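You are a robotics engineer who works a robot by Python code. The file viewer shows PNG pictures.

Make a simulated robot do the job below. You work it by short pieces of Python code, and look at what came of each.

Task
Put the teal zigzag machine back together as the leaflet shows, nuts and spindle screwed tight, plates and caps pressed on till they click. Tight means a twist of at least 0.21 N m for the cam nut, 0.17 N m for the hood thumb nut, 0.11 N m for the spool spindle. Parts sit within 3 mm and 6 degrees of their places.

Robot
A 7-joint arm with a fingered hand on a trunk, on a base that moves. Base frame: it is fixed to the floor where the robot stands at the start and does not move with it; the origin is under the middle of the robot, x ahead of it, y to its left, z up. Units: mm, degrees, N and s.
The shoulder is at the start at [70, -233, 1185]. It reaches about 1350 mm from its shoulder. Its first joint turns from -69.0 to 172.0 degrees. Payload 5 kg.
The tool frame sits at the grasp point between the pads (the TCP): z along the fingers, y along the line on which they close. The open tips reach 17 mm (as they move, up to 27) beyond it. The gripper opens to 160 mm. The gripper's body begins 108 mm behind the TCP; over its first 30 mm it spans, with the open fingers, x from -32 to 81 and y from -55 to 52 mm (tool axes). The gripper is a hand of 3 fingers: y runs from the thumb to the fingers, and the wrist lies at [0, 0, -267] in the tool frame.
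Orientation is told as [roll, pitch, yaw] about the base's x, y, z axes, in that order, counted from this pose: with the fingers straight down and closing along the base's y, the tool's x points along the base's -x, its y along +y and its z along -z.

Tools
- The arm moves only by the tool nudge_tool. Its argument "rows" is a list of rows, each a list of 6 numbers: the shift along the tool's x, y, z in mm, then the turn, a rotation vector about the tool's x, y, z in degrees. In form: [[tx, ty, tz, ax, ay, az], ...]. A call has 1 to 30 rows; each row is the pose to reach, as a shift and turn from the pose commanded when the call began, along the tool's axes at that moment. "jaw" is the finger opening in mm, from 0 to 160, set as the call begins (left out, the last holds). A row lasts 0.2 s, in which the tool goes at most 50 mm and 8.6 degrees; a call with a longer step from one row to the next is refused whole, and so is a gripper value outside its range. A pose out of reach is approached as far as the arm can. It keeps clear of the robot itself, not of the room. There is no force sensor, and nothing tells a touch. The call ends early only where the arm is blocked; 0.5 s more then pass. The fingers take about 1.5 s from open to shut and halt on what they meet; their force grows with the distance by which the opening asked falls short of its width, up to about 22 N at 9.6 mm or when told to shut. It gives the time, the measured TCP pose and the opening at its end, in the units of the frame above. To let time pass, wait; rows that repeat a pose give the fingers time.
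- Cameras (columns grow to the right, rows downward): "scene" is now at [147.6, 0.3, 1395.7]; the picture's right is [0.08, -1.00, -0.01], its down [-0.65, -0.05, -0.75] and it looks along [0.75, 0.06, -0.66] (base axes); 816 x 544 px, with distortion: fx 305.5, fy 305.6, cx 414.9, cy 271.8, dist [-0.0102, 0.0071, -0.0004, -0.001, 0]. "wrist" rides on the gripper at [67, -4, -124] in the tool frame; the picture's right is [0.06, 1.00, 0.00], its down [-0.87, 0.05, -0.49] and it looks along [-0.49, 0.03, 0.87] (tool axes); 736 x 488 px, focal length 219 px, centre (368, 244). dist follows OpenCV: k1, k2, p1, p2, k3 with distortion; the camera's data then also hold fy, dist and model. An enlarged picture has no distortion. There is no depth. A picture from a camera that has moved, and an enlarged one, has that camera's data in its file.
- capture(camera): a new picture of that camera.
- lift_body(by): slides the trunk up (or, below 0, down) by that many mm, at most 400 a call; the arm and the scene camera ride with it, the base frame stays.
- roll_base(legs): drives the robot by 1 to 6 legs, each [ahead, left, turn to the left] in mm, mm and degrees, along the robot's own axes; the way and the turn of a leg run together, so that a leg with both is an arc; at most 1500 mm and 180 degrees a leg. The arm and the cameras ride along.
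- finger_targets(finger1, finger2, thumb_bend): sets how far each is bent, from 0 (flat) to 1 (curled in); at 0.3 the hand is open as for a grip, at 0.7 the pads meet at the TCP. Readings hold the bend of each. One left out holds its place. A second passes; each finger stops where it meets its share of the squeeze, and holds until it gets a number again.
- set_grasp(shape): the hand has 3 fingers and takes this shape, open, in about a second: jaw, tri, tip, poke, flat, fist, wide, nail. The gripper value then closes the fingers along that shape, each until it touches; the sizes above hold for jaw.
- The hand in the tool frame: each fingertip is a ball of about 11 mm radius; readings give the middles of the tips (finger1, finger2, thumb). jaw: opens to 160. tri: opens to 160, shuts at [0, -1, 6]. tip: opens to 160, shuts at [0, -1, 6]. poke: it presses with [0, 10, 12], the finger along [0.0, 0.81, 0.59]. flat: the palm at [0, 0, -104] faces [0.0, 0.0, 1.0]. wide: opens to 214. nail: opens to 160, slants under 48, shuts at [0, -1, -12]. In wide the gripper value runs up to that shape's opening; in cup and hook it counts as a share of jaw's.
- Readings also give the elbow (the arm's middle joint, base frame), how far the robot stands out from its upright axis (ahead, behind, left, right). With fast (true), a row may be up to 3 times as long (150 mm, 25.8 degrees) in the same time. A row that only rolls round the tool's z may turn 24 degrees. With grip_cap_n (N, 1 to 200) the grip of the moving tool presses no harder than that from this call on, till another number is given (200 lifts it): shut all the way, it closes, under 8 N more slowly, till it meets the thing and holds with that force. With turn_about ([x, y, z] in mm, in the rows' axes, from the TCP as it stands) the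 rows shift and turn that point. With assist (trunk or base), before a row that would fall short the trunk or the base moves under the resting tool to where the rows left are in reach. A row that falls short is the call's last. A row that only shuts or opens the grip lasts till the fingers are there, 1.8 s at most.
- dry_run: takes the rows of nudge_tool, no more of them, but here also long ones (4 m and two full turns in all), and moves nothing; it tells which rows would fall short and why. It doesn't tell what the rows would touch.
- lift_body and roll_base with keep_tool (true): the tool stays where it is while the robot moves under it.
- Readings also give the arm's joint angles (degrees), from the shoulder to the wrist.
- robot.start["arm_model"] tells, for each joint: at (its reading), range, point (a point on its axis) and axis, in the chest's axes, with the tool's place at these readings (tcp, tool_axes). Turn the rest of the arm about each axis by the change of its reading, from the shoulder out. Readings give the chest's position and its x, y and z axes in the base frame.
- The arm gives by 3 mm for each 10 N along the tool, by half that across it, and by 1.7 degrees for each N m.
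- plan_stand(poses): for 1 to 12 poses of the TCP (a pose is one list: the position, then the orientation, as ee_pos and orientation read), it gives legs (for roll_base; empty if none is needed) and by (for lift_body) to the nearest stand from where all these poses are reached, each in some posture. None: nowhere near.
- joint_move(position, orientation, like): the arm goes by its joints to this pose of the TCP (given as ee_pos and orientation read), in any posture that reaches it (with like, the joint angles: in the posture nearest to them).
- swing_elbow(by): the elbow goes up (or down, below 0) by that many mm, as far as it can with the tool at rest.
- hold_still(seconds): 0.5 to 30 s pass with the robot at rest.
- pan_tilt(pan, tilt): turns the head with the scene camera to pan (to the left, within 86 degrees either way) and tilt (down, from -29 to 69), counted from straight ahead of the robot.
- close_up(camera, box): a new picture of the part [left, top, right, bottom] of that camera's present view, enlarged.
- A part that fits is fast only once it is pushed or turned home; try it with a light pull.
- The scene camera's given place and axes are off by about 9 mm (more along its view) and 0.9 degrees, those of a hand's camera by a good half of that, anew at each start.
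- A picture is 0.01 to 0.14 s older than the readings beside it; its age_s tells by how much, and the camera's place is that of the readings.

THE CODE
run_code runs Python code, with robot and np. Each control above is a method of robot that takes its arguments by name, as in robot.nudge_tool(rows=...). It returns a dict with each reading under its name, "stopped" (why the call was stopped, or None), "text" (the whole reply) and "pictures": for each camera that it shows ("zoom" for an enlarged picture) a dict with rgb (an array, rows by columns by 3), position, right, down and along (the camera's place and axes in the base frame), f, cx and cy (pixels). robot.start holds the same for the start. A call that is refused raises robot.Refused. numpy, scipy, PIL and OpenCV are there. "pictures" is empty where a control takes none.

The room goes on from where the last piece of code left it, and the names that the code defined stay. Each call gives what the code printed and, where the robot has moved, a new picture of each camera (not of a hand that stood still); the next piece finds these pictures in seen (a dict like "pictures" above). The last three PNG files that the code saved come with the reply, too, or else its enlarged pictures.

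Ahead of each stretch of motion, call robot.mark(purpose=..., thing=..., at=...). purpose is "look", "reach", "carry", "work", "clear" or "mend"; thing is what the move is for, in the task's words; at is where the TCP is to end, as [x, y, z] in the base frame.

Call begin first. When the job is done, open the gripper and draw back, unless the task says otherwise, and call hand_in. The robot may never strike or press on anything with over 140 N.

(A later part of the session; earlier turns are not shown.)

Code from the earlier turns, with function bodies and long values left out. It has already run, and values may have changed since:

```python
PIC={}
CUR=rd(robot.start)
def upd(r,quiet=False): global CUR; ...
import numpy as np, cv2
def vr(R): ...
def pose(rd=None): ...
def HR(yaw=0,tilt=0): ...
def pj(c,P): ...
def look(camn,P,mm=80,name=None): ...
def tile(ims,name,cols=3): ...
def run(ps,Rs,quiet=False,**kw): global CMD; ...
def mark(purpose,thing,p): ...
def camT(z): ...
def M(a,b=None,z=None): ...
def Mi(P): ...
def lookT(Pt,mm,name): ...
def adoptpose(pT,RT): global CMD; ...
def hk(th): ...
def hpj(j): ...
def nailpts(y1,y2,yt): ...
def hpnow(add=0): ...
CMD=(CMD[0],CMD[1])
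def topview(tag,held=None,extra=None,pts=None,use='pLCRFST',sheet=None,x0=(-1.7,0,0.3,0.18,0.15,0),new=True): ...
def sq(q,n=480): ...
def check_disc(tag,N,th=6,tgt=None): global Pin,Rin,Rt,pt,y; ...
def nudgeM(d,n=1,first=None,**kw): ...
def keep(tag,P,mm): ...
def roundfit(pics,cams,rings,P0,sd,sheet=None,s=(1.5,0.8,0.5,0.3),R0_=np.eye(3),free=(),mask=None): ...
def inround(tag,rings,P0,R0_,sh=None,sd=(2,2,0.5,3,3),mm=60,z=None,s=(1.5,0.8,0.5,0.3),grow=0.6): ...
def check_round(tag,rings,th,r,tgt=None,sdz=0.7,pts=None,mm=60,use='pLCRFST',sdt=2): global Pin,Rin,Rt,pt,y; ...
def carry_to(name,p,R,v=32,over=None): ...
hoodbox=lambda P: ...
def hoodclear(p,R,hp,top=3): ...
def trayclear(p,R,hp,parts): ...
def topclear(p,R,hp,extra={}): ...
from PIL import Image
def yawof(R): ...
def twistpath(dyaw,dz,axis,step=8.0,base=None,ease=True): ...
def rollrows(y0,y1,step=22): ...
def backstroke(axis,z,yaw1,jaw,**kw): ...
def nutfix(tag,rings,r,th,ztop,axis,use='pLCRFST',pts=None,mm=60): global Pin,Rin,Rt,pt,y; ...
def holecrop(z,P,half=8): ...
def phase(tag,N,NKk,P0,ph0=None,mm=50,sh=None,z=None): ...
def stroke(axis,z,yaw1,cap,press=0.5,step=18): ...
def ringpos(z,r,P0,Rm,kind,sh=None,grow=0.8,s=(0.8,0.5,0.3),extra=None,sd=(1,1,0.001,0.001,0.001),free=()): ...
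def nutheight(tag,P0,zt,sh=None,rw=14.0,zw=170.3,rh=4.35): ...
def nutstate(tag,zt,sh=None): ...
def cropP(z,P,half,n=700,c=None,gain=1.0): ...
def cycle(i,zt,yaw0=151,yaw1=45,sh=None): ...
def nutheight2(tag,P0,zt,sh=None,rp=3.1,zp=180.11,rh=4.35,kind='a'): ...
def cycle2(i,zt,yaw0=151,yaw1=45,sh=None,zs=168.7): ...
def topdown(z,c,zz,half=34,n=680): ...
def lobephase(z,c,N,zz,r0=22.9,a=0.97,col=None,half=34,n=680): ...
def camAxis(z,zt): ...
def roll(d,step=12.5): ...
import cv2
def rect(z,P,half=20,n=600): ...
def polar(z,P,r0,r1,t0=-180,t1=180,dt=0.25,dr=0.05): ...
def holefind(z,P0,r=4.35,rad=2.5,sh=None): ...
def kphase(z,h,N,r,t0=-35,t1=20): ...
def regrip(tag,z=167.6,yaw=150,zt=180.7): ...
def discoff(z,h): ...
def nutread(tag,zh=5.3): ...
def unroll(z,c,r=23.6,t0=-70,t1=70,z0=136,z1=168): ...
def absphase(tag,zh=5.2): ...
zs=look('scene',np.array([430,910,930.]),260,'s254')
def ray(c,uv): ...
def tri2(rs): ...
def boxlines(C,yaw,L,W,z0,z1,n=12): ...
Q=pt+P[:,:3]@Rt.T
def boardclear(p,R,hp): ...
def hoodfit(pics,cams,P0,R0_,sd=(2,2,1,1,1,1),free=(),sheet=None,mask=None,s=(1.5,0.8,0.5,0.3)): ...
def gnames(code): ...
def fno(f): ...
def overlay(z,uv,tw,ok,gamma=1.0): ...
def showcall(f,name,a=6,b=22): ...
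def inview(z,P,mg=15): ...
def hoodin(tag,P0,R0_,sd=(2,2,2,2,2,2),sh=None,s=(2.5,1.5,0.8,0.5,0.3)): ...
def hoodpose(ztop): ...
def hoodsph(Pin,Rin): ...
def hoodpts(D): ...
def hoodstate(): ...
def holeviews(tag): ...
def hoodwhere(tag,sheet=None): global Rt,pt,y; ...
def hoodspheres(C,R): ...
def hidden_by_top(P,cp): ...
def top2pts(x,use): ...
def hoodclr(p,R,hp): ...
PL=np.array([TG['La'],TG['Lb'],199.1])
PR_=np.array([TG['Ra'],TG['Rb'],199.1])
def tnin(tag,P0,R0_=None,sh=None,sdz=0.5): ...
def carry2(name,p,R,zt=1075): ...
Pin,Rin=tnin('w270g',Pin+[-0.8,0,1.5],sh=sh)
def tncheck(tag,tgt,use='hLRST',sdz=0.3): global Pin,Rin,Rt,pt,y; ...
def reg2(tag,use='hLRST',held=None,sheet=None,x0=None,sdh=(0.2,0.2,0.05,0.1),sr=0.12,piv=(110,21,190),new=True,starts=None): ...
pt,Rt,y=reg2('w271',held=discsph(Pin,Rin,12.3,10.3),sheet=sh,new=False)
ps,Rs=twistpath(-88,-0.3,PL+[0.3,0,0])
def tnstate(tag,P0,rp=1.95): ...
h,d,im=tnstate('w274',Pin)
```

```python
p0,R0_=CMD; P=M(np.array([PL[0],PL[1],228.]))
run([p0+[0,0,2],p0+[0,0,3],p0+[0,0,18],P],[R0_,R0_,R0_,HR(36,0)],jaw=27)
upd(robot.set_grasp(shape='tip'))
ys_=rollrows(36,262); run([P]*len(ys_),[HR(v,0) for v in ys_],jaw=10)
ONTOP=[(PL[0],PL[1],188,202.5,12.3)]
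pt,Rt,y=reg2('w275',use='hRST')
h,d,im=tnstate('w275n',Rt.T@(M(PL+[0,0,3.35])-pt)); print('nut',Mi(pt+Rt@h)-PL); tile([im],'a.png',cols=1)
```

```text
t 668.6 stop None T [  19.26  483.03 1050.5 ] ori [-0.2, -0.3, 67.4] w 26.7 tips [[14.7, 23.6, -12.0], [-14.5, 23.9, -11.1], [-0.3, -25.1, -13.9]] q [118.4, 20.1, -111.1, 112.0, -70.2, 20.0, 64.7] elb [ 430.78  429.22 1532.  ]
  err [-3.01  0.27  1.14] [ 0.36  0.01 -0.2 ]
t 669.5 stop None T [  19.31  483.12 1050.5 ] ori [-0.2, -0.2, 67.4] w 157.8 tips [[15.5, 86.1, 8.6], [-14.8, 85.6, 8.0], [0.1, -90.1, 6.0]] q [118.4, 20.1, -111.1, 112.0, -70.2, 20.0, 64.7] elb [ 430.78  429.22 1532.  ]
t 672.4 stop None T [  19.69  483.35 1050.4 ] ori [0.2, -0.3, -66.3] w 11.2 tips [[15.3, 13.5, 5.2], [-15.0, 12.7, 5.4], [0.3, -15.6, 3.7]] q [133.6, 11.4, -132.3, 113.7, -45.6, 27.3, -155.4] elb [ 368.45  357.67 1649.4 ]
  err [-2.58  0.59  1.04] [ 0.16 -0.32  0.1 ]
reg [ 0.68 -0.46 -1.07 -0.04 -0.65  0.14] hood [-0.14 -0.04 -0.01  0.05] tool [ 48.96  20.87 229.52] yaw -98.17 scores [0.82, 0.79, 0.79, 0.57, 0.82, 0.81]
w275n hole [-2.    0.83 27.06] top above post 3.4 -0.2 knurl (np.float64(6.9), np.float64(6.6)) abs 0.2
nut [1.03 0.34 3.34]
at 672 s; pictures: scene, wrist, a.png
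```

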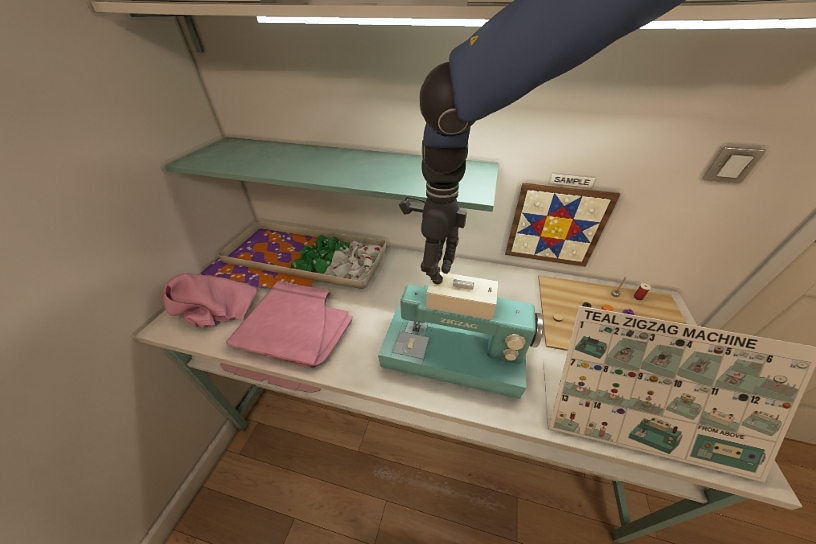

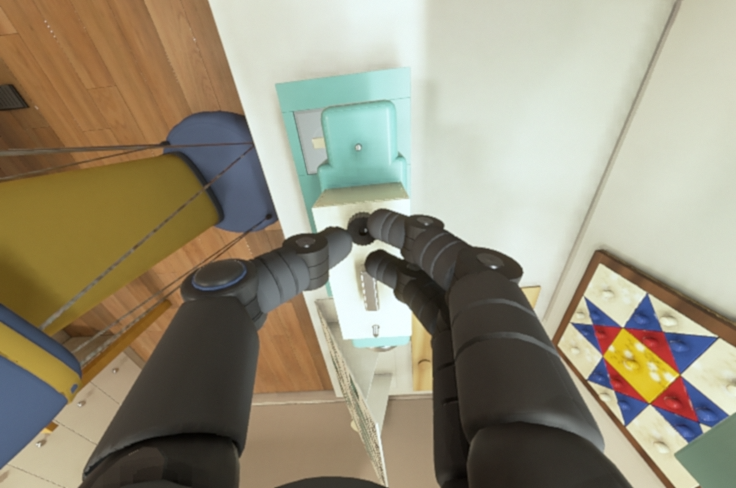

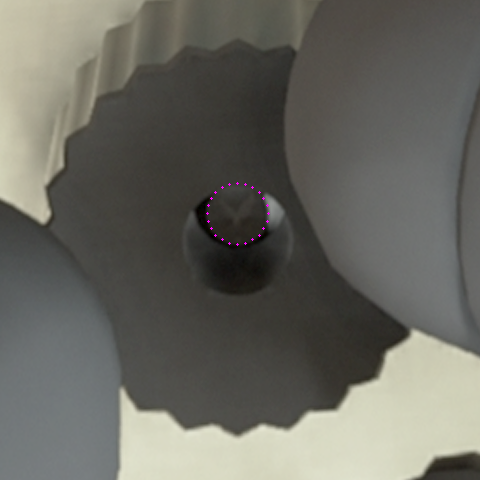

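```python
YC=2.9
def sockpose(axis,z,yaw): R=HR(yaw,0); return M(np.array([axis[0],axis[1],z]))-R@np.array([0,YC,0]),R
def spin(axis,z,y0,y1,pre=(),step=21,**kw):
    Q=[sockpose(axis,zz,y0) for zz in pre]+[sockpose(axis,z,v) for v in rollrows(y0,y1,step)]
    return run([q[0] for q in Q],[q[1] for q in Q],fast=True,**kw)
p0,R0_=CMD; adoptpose(M(np.array([PL[0],PL[1],228.8]))-R0_@np.array([-1.3,0.6,0]),R0_)
mark('work','hood thumb nut',sockpose(PL,211,-58)[0])
p1,R1=sockpose(PL,211.2,262)
run([p1+[0,0,9],p1+[0,0,3],p1],[R1]*3,jaw=14.5)
h,d,im0=tnstate('w276',np.array([0,YC,11.3]))
pt,Rt,y=reg2('w276r',use='hRST',x0=y[:6]*[1,1,0,0,0,0]); tile([im0],'a.png',cols=1)
```

```text
t 674.3 stop None T [  20.87  480.51 1031.6 ] ori [0.2, -0.3, -66.5] w 15.9 tips [[15.1, 17.0, 6.6], [-15.8, 18.1, 5.8], [-0.6, -20.3, 4.4]] q [132.2, 11.3, -132.6, 113.9, -45.4, 25.7, -155.0] elb [ 364.28  365.4  1640.  ]
  err [-0.99  0.62 -0.96] [ 0.16 -0.33 -0.1 ]
w276 hole [-2.52  2.16 11.3 ] top above post 3.55 -0.1 knurl (np.float64(0.3), np.float64(4.2)) abs 6.6
reg [ 1.62 -2.24  0.95 -0.12 -0.2  -0.01] hood [-0.11  0.14  0.17 -0.04] tool [ 48.87  19.16 210.74] yaw -98.17 scores [0.6, 0.83, 0.83, 0.34, 0.28, 0.83]
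at 674 s; pictures: scene, wrist, a.png
```

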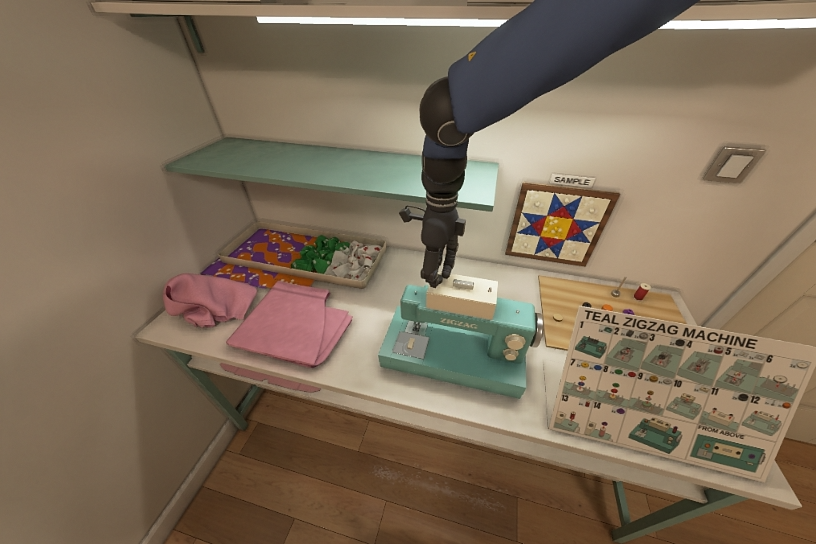

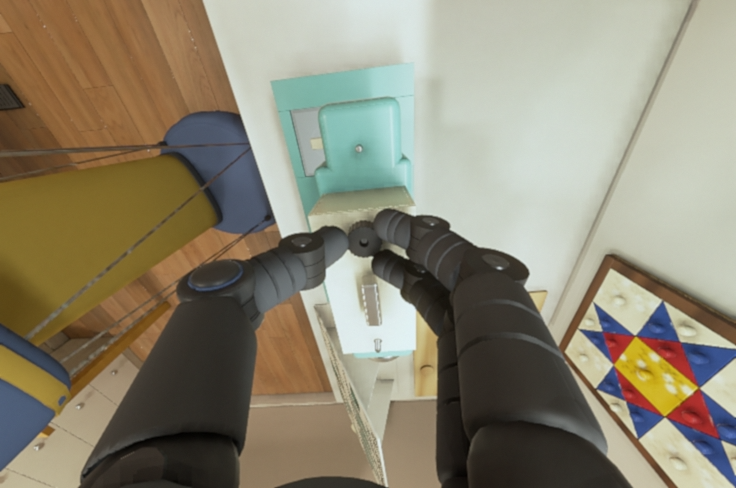

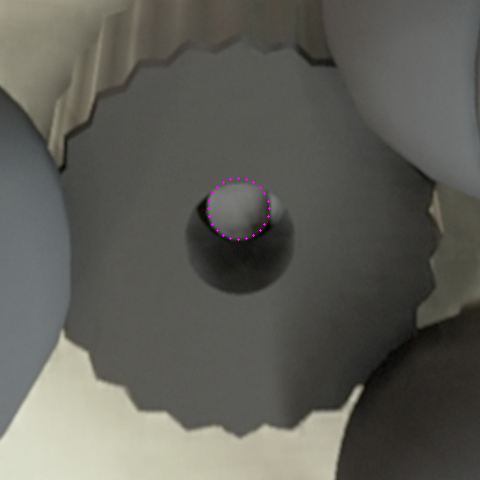

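```python
adoptpose(pt,CMD[1]); p1,R1=sockpose(PL,211.4,262)
run([p1+[0,0,5],p1+[0,0,5],p1+[0,0,2],p1],[R1]*4,jaw=10)
h,d,im0=tnstate('w277',np.array([0,YC,11.3]))
pt,Rt,y=reg2('w277r',use='hRST',x0=y[:6]*[1,1,0,0,0,0]); tile([im0],'a.png',cols=1)
print('nut in hand',Rt.T@(M(PL+[0,0,3.4])-pt))
```

```text
t 675.4 stop None T [  21.97  478.66 1037.2 ] ori [0.4, -0.2, -66.5] w 12.1 tips [[14.1, 12.9, 4.6], [-15.1, 12.3, 5.7], [0.4, -12.3, 2.7]] q [132.8, 11.2, -133.0, 114.2, -44.8, 25.9, -154.7] elb [ 363.09  360.61 1646.7 ]
  err [ 0.11 -1.23  4.44] [ 0.37 -0.25 -0.1 ]
w277 hole [ 0.2   3.17 11.3 ] top above post 3.5 -0.1 knurl (np.float64(6.4), np.float64(2.0)) abs 0.5
reg [ 0.17 -0.68  0.11 -0.15 -0.16  0.18] hood [-0.04  0.09  0.1  -0.04] tool [ 49.5   18.09 214.17] yaw -98.2 scores [0.82, 0.82]
nut in hand [ 0.16  2.97 11.68]
at 675 s; pictures: scene, wrist, a.png
```

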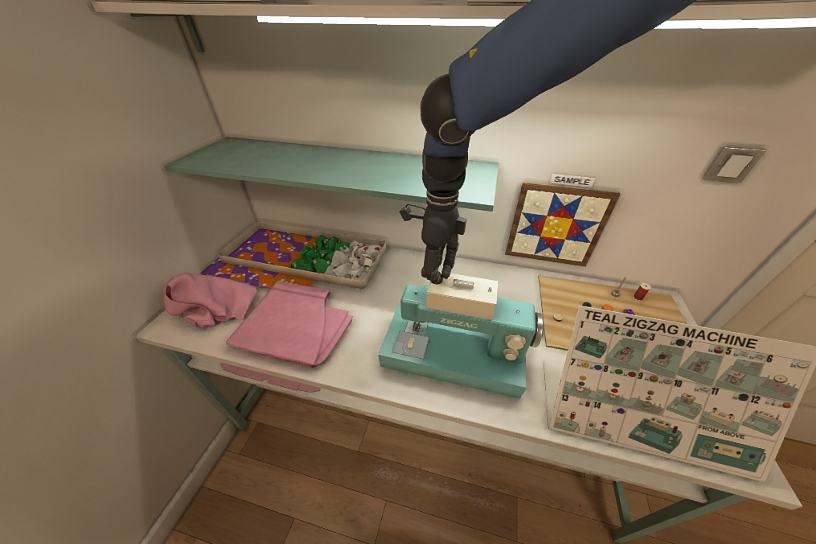

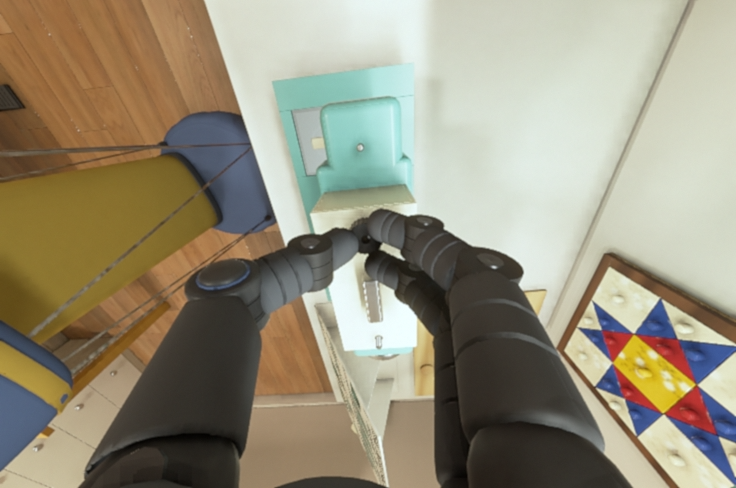

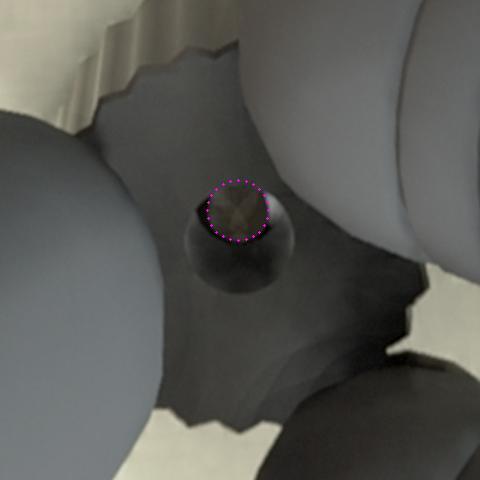

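```python
def spin(axis,z0,z1,y0,y1,pre=(),step=21,**kw):
    ys_=rollrows(y0,y1,step); Q=[sockpose(axis,zz,y0) for zz in pre]+[sockpose(axis,z0+(z1-z0)*(v-y0)/(y1-y0),v) for v in ys_]
    return run([q[0] for q in Q],[q[1] for q in Q],fast=True,**kw)
spin(PL,211.4,210.6,262,-58)
h,d,im0=tnstate('w278',np.array([0,YC,11.7]))
pt,Rt,y=reg2('w278r',use='hRST'); tile([im0],'a.png',cols=1)
print('nut in hand',Rt.T@(M(PL+[0,0,d])-pt))
```

```text
t 679.2 stop None T [  23.7   481.47 1035.7 ] ori [0.2, -0.2, -26.4] w 9.2 tips [[14.5, 13.6, 5.2], [-16.0, 14.1, 6.1], [0.0, -16.5, 3.7]] q [115.4, 20.9, -109.1, 112.1, -72.4, 17.9, 157.8] elb [ 433.9   439.63 1506.5 ]
  err [-0.1   1.17  3.74] [ 0.28 -0.06  0.  ]
w278 hole [ 0.32  2.71 11.7 ] top above post 2.4 0.0 knurl (np.float64(2.9), np.float64(5.9)) abs 14.1
reg [ 0.08 -0.84  1.68  0.02 -0.14 -0.05] hood [ 0.07 -0.    0.04  0.05] tool [ 51.57  18.96 213.51] yaw -57.89 scores [0.66, 0.86, 0.85, 0.6, 0.64, 0.46]
nut in hand [ 0.4   2.74 12.02]
at 679 s; pictures: scene, wrist, a.png
```

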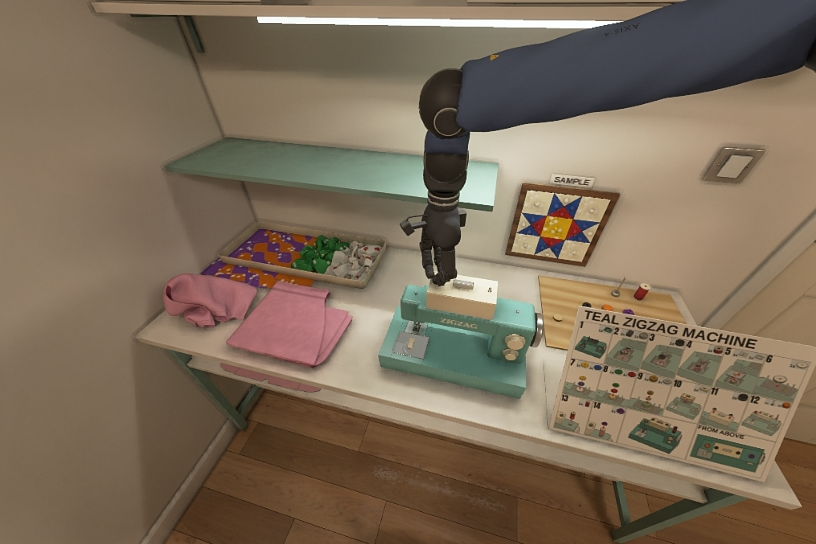

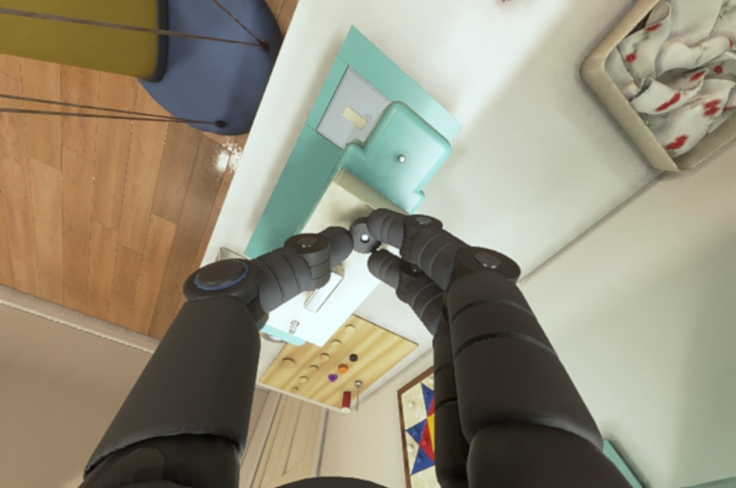

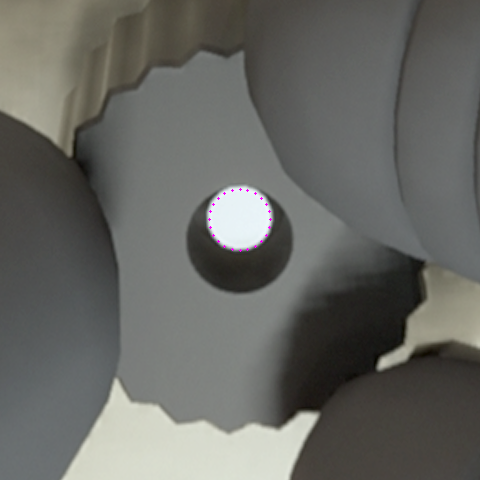

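```python
def spinback(axis,z0,zup,z1,y0,y1,step=23,**kw):
    ys_=rollrows(y0,y1,step); Q=[sockpose(axis,zup,y0)]+[sockpose(axis,zup,v) for v in ys_]+[sockpose(axis,(zup+z1)/2-1,y1),sockpose(axis,z1,y1)]
    return run([q[0] for q in Q],[q[1] for q in Q],fast=True,**kw)
ims=[]
for i in (279,280):
    zt=199.1+d+9.0
    spinback(PL,zt,zt+10,zt,-58,262,quiet=True)
    spin(PL,zt,zt-0.85,262,-58)
    h,d,im0=tnstate(f'w{i}',np.array([0,YC,12.0])); ims.append(im0)
tile(ims,'a.png',cols=2)
```

```text
t 687.3 stop None T [  23.1   480.31 1033.9 ] ori [-0.1, -0.5, -26.3] w 10.3 tips [[14.7, 15.6, 6.9], [-15.3, 14.6, 6.4], [-0.4, -17.1, 4.6]] q [116.0, 20.5, -110.2, 112.1, -71.6, 18.3, 158.0] elb [ 433.52  436.92 1512.6 ]
  err [-0.7   0.01  2.89] [ 0.18 -0.48  0.1 ]
w279 hole [-0.94  3.06 12.  ] top above post 1.85 0.0 knurl (np.float64(5.2), np.float64(13.5)) abs 11.9
t 695.5 stop None T [  23.51  481.35 1032.6 ] ori [0.0, -0.2, -26.4] w 9.7 tips [[13.7, 14.5, 7.4], [-15.3, 14.6, 6.4], [0.6, -16.3, 4.8]] q [117.4, 20.2, -112.1, 112.5, -69.3, 18.7, 158.7] elb [ 431.5   431.36 1521.9 ]
  err [-0.29  1.05  2.14] [ 0.11 -0.17  0.  ]
w280 hole [-0.78  3.19 12.  ] top above post 0.95 0.0 knurl (np.float64(6.1), np.float64(10.9)) abs 10.9
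at 695 s; pictures: scene, wrist, a.png
```

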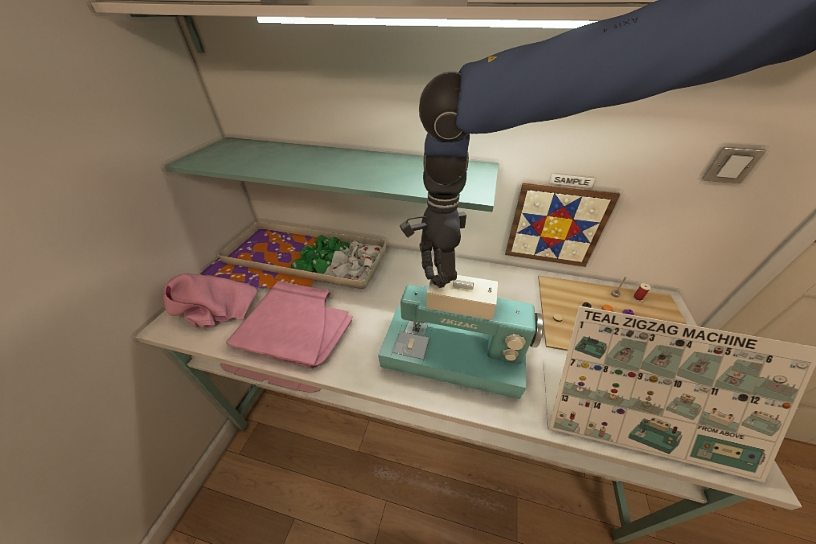

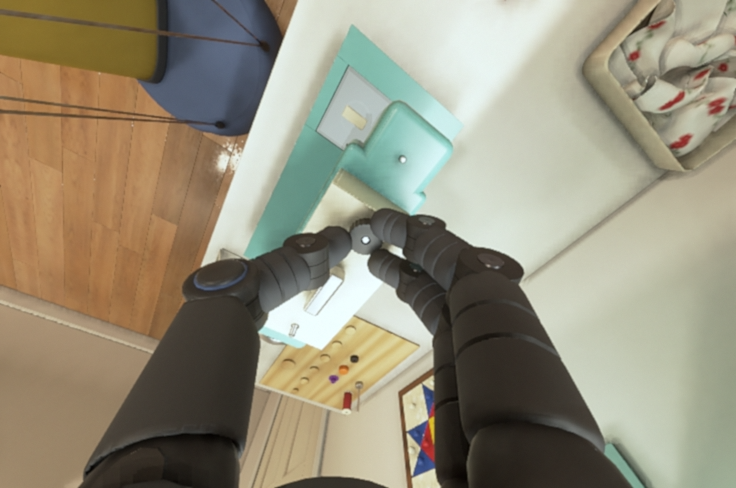

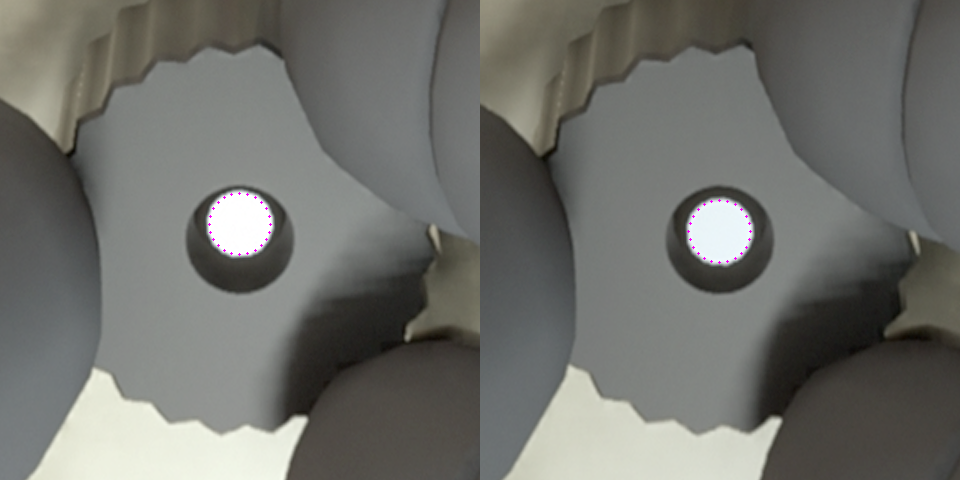

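```python
ims=[]
for i in (281,282):
    zt=199.1+d+9.8
    spinback(PL,zt,zt+10,zt,-58,262,quiet=True,jaw=6.8)
    spin(PL,zt,zt-0.85,262,-58)
    h,d,im0=tnstate(f'w{i}',np.array([0,YC,12.8])); ims.append(im0)
tile(ims,'a.png',cols=2)
z=look('scene',M(PL+[0,0,-5]),70,'s282'); tile([np.clip(z['rgb']*1.3,0,255).astype(np.uint8)],'d.png',cols=1)
```

```text
t 703.5 stop None T [  23.84  481.5  1033.3 ] ori [0.0, -0.1, -26.1] w 7.0 tips [[14.9, 13.7, 6.3], [-14.9, 12.9, 6.5], [-0.6, -16.0, 4.9]] q [115.1, 21.0, -109.0, 112.1, -72.5, 17.8, 157.7] elb [ 437.52  439.98 1503.2 ]
  err [0.03 1.2  2.94] [ 0.05 -0.08  0.3 ]
w281 hole [ 0.18  2.49 12.8 ] top above post 0.05 0.0 knurl (np.float64(3.8), np.float64(7.1)) abs 13.5
t 711.7 stop None T [  23.59  481.3  1032.  ] ori [0.2, -0.5, -26.0] w 7.8 tips [[15.2, 15.7, 7.0], [-14.9, 11.0, 5.1], [-0.1, -15.7, 4.6]] q [115.5, 20.7, -109.5, 112.3, -72.3, 17.6, 157.9] elb [ 434.1   440.91 1508.2 ]
  err [-0.21  1.    2.54] [ 0.44 -0.32  0.4 ]
w282 hole [ 0.69  2.9  12.8 ] top above post -0.35 0.0 knurl (np.float64(12.5), np.float64(8.5)) abs 4.9
at 712 s; pictures: scene, wrist, a.png, d.png
```

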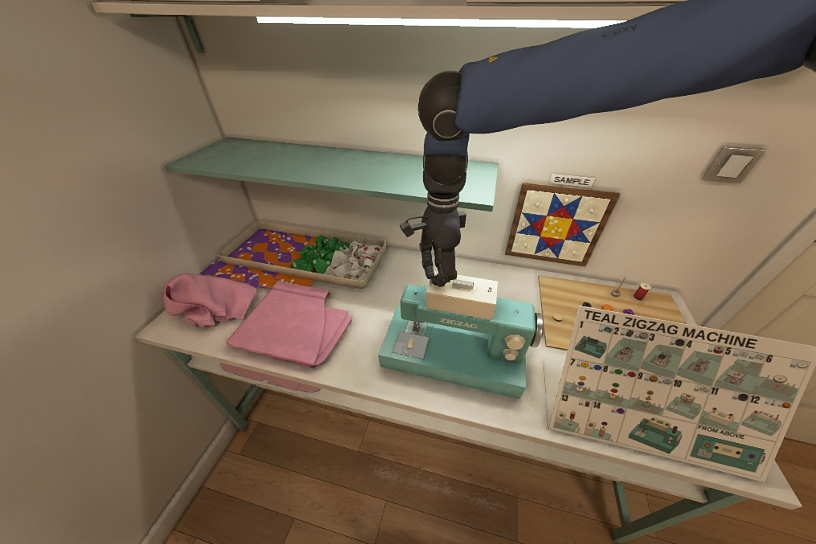

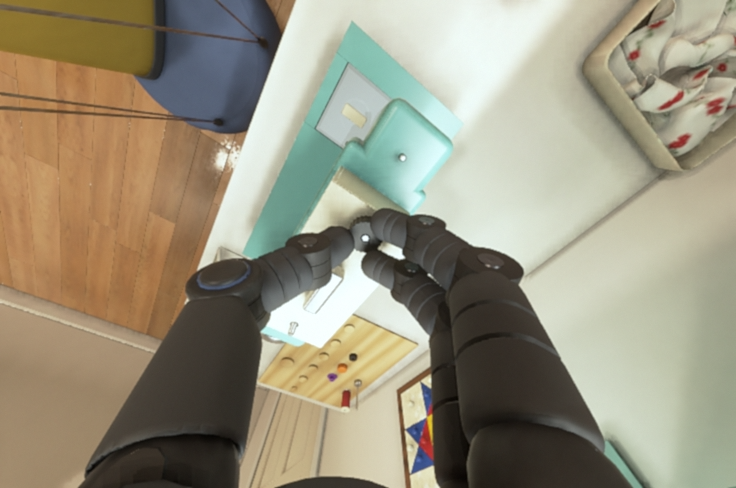

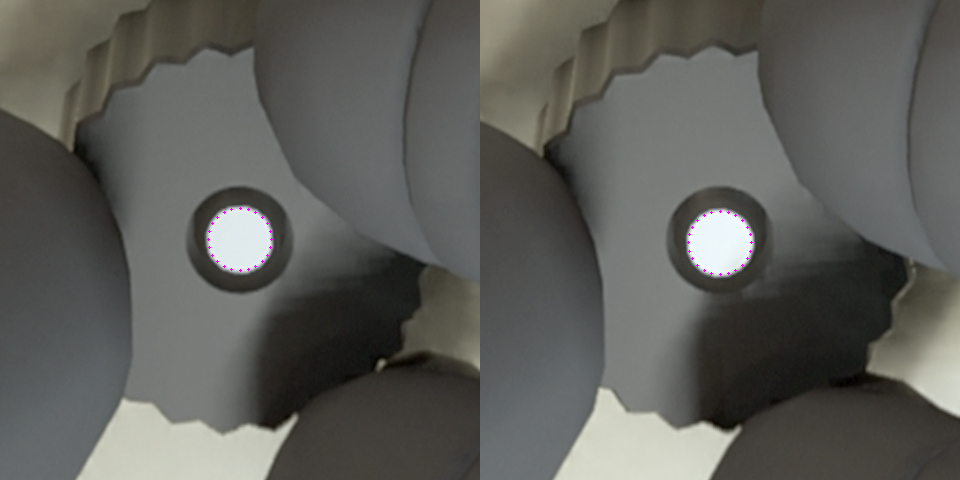

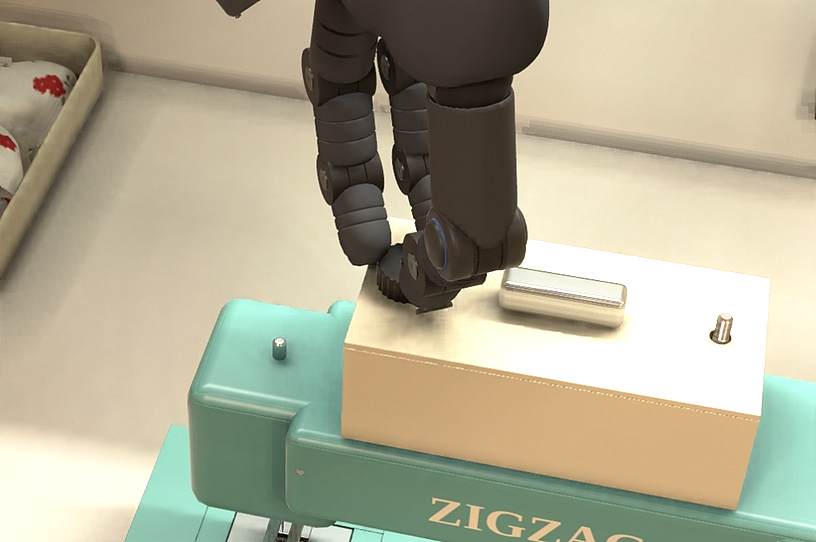

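```python
import inspect
print(CMD, PL, PR_, M(np.array(PL)), Mi(CMD[0]), yawof(CMD[1]))
print(Mi(pose()[0]), yawof(pose()[1]))
```

```text
(array([  23.8 ,  480.3 , 1029.46]), array([[-0.85, -0.53,  0.  ],
       [-0.53,  0.85,  0.  ],
       [ 0.  ,  0.  , -1.  ]])) [ 49.81  21.12 199.1 ] [171.51  21.09 199.1 ] [  22.26  482.76 1020.46] [ 51.31  18.64 208.1 ] -58.0
[ 51.12  19.64 210.64] -57.599999999999994
at 712 s; pictures: none, as the robot has not moved
```

```python
from PIL import Image
r1=robot.capture(camera='wrist'); r2=robot.capture(camera='scene')
Image.fromarray(r1['pictures']['wrist']['rgb']).save('a.png'); Image.fromarray(r2['pictures']['scene']['rgb']).save('b.png')
z=lookT([0,3,18],60,'w283'); Image.fromarray(z['rgb']).save('c.png')
```

```text
at 712 s; pictures: a.png, b.png, c.png
```

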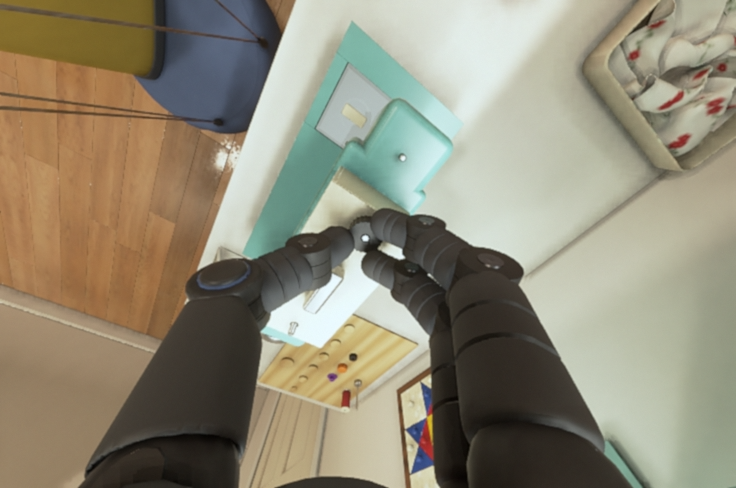

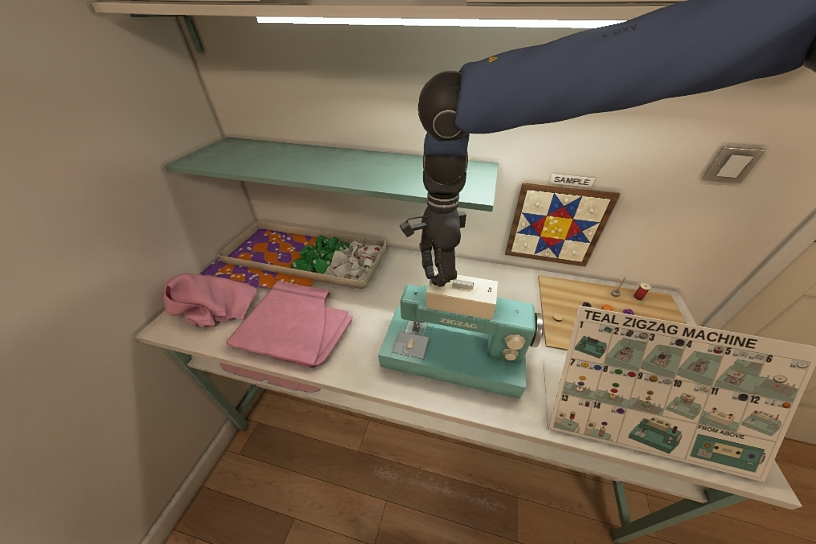

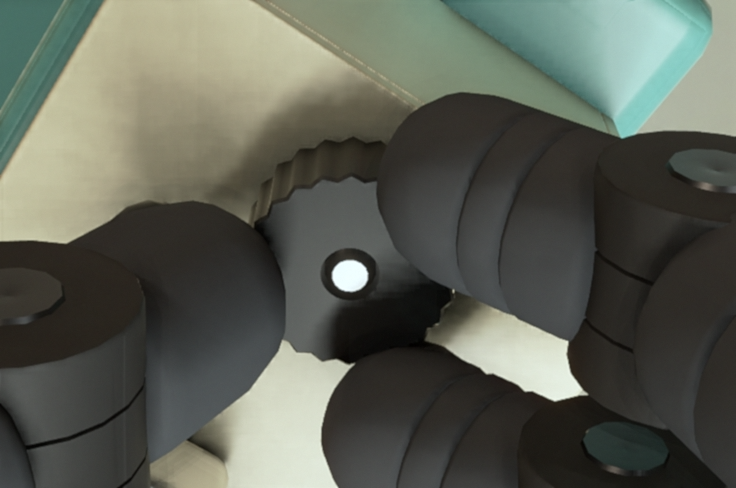

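```python
a=robot.close_up(camera='scene',box=[670,375,800,462])['pictures']['zoom']['rgb']
b=robot.close_up(camera='scene',box=[545,395,650,465])['pictures']['zoom']['rgb']
c_=robot.close_up(camera='scene',box=[615,400,775,490])['pictures']['zoom']['rgb']
Image.fromarray(a).resize((1224,816),Image.LANCZOS).save('a.png'); Image.fromarray(b).resize((1224,816),Image.LANCZOS).save('b.png'); Image.fromarray(c_).resize((1224,816),Image.LANCZOS).save('c.png')
print([k for k in PIC if 'leaf' in k.lower() or k.startswith('L')][:40])
```

```text
['leaf_a']
at 712 s; pictures: a.png, b.png, c.png
```

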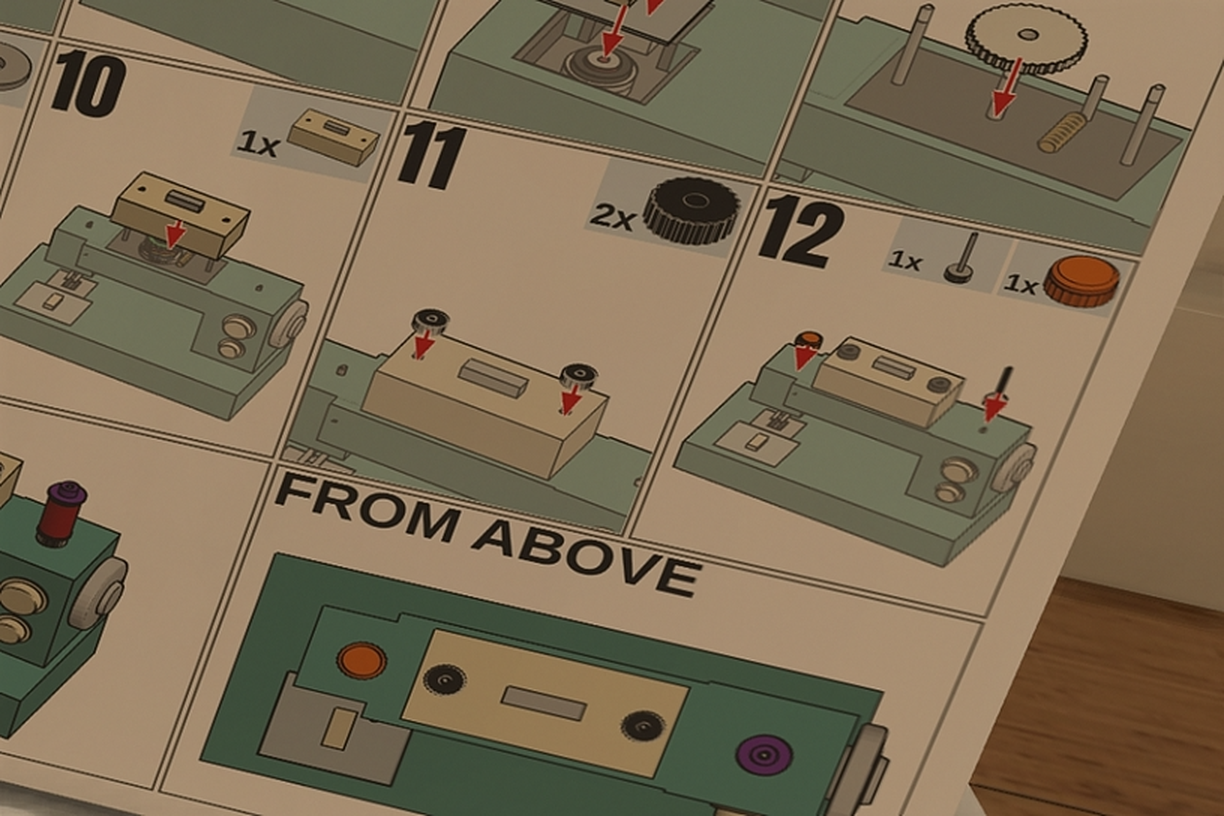

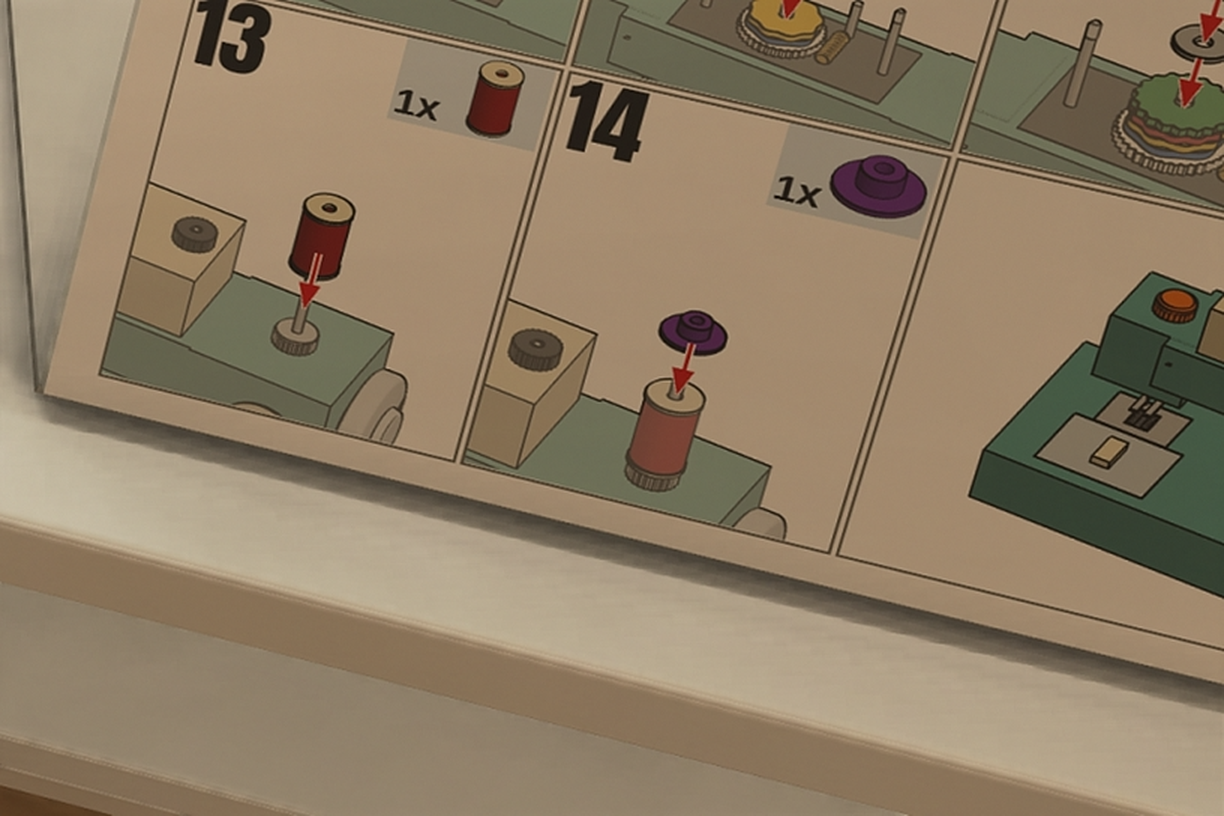

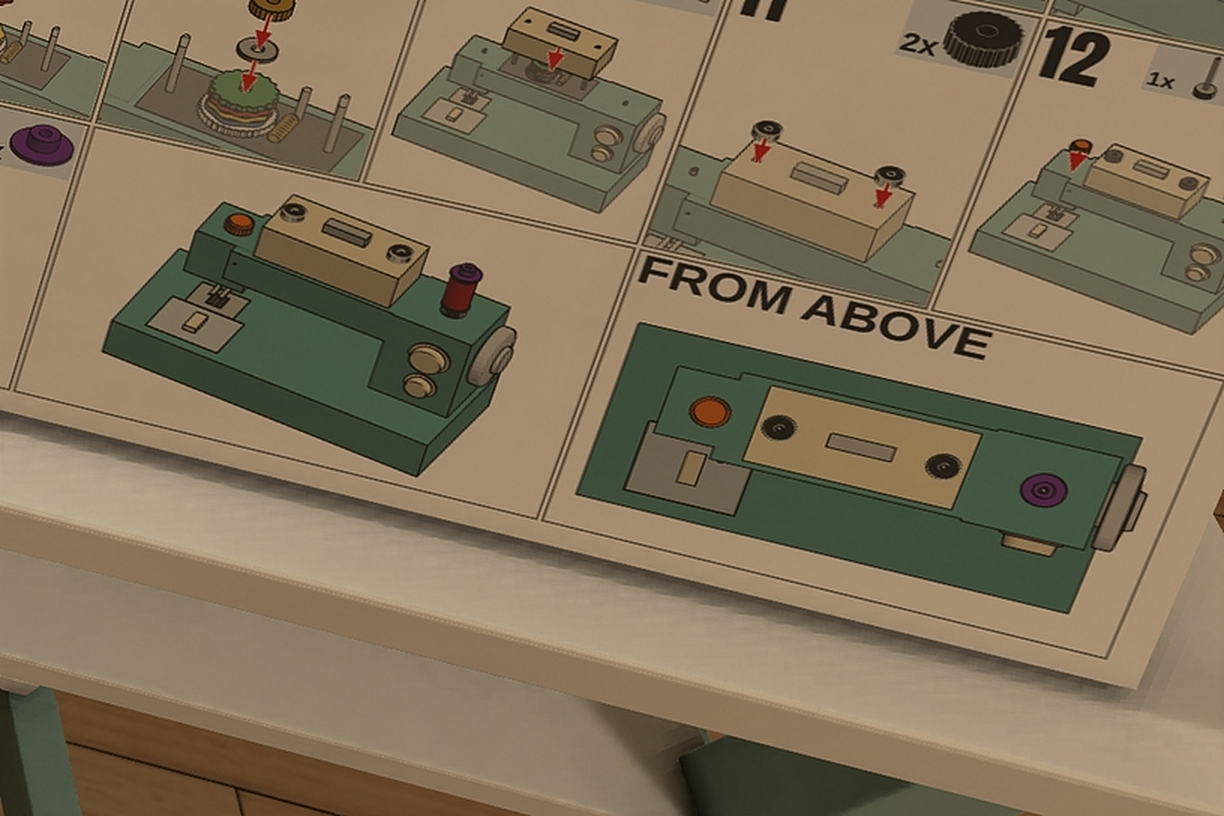

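```python
def nailpose(axis,z,yaw,yc=1.2): 
    R=HR(yaw,0); return M(np.array([axis[0],axis[1],z]))-R@np.array([0,yc,0]),R
hpN=nailpts(38)
for yw in (130,120,100,60,40,30):
    print(yw,hoodclr(*nailpose(PL,187.3,yw),hpN))
p1,R1=sockpose(PL,234,-58)
mark('reach','hood thumb nut',nailpose(PL,204,120)[0])
r=run([CMD[0]+[0,0,10],p1],[R1,R1])
r=upd(robot.set_grasp(shape='nail'))
ys_=rollrows(-58,120,23); zs=np.interp(np.arange(len(ys_)),[0,len(ys_)-3,len(ys_)-1],[234,234,226])
Q=[nailpose(PL,zz,v) for zz,v in zip(zs,ys_)]+[nailpose(PL,214,120),nailpose(PL,205,120)]
r=run([q[0] for q in Q],[q[1] for q in Q],fast=True,jaw=38,grip_cap_n=7)
print(CUR['fingertips'])
z=lookT([0,1,6],70,'w284'); Image.fromarray(z['rgb']).save('a.png')
```

```text
Traceback (most recent call last):
  File "code479", line 3, in <module>
    hpN=nailpts(38)
TypeError: nailpts() missing 2 required positional arguments: 'y2' and 'yt'
at 712 s; pictures: none, as the robot has not moved
```

```python
hpN=nailpts(30,30,-31)
for yw in (130,120,100,60,40,30):
    print(yw,hoodclr(*nailpose(PL,187.3,yw),hpN))
p1,R1=sockpose(PL,234,-58)
mark('reach','hood thumb nut',nailpose(PL,205,120)[0])
r=run([CMD[0]+[0,0,10],p1],[R1,R1])
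r=upd(robot.set_grasp(shape='nail'))
ys_=rollrows(-58,120,23); zs=np.interp(np.arange(len(ys_)),[0,len(ys_)-3,len(ys_)-1],[234,234,226])
Q=[nailpose(PL,zz,v) for zz,v in zip(zs,ys_)]+[nailpose(PL,214,120),nailpose(PL,205,120)]
r=run([q[0] for q in Q],[q[1] for q in Q],fast=True,jaw=38,grip_cap_n=7)
print(CUR['fingertips'])
z=lookT([0,1,6],70,'w284'); Image.fromarray(z['rgb']).save('a.png')
```

```text
130 [('handle', -1.3, 'f1tip'), ('hood', 0.4, 'f1tip')]
120 [('handle', 4.1, 'f1tip'), ('hood', 0.4, 'f1tip')]
100 [('handle', 15.4, 'f1tip'), ('hood', 0.4, 'f1tip')]
60 [('handle', 24.4, 'thm'), ('hood', 0.4, 'f1tip')]
40 [('handle', 21.8, 'thm'), ('hood', 0.4, 'f1tip')]
30 [('handle', 20.9, 'thm'), ('hood', 0.5, 'f1tip')]
t 712.8 stop None T [  24.83  480.07 1055.4 ] ori [0.2, -0.3, -26.4] w 6.5 tips [[14.8, 12.2, 5.7], [-15.4, 13.3, 6.0], [0.5, -14.5, 5.5]] q [118.5, 20.5, -110.6, 112.5, -71.0, 20.2, 158.4] elb [ 433.47  427.68 1531.6 ]
  err [ 1.03 -0.23  0.04] [ 0.33 -0.15  0.  ]
t 713.6 stop None T [  24.84  479.71 1055.7 ] ori [0.2, -0.3, -26.4] w 159.6 tips [[14.6, 89.5, 7.6], [-14.8, 86.1, 8.4], [-0.2, -87.6, 6.9]] q [118.5, 20.5, -110.6, 112.5, -71.0, 20.2, 158.4] elb [ 434.17  426.9  1534.2 ]
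t 716.4 stop None T [  21.51  483.64 1027.  ] ori [0.2, 0.1, 151.4] w 38.6 tips [[15.4, 28.7, -12.4], [-15.0, 28.7, -11.7], [-0.1, -32.2, -13.5]] q [127.9, 14.3, -127.4, 113.2, -52.3, 23.7, -15.4] elb [ 386.73  391.39 1608.  ]
  err [-0.15 -0.16  0.64] [-0.12 -0.19 -0.2 ]
[[15.4, 28.7, -12.4], [-15.0, 28.7, -11.7], [-0.1, -32.2, -13.5]]
at 716 s; pictures: scene, wrist, a.png
```

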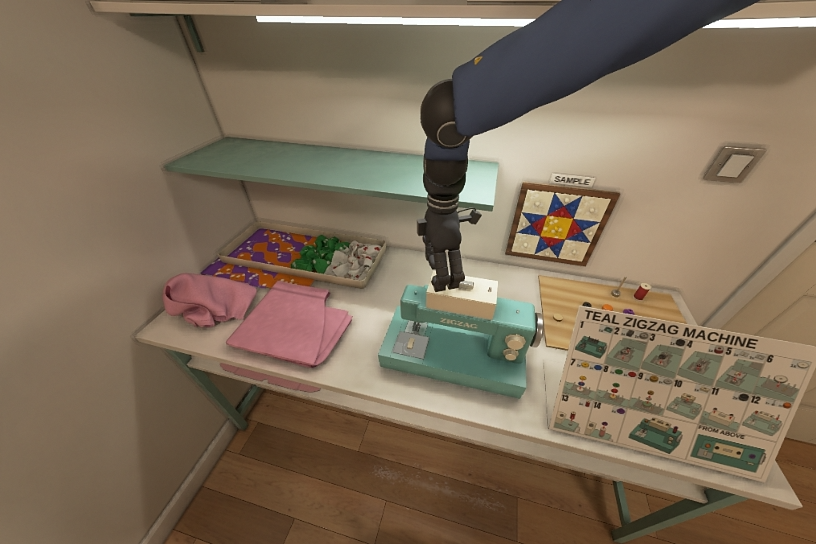

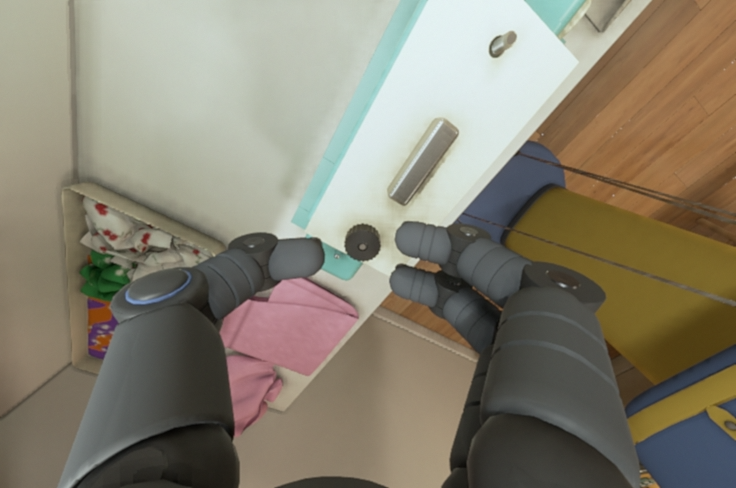

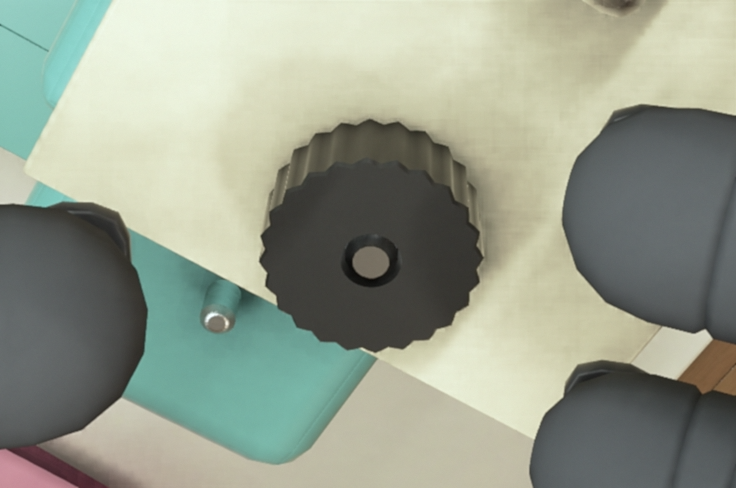

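```python
print(ONTOP)
ONTOP[:]=[(PL[0],PL[1],187.9,199.0,12.6)]
sh=[]; pt,Rt,y=reg2('w285',use='hRS',sheet=sh)
Pn=Rt.T@(M(np.array([PL[0],PL[1],198.75]))-pt); print(Pn, vr(Rt@CMD[1].T))
h,d,im=tnstate('w285n',Pn)
tile([sq(q) for q in sh[-3:]]+[im],'a.png',cols=4)
```

```text
[(np.float64(49.811299922316024), np.float64(21.121237770951602), 188, 202.5, 12.3)]
reg [-2.   -1.4   0.39 -0.01  0.22  0.07] hood [ 0.07  0.28 -0.09 -0.06] tool [ 50.63  23.25 203.82] yaw 119.83 scores [0.81, 0.81]
[-1.77  1.45  5.06] [-0.02 -0.45 -0.17]
w285n hole [-1.8   1.37  5.06] top above post -0.3 0.0 knurl (np.float64(3.6), np.float64(4.2)) abs 11.2
at 716 s; pictures: a.png
```

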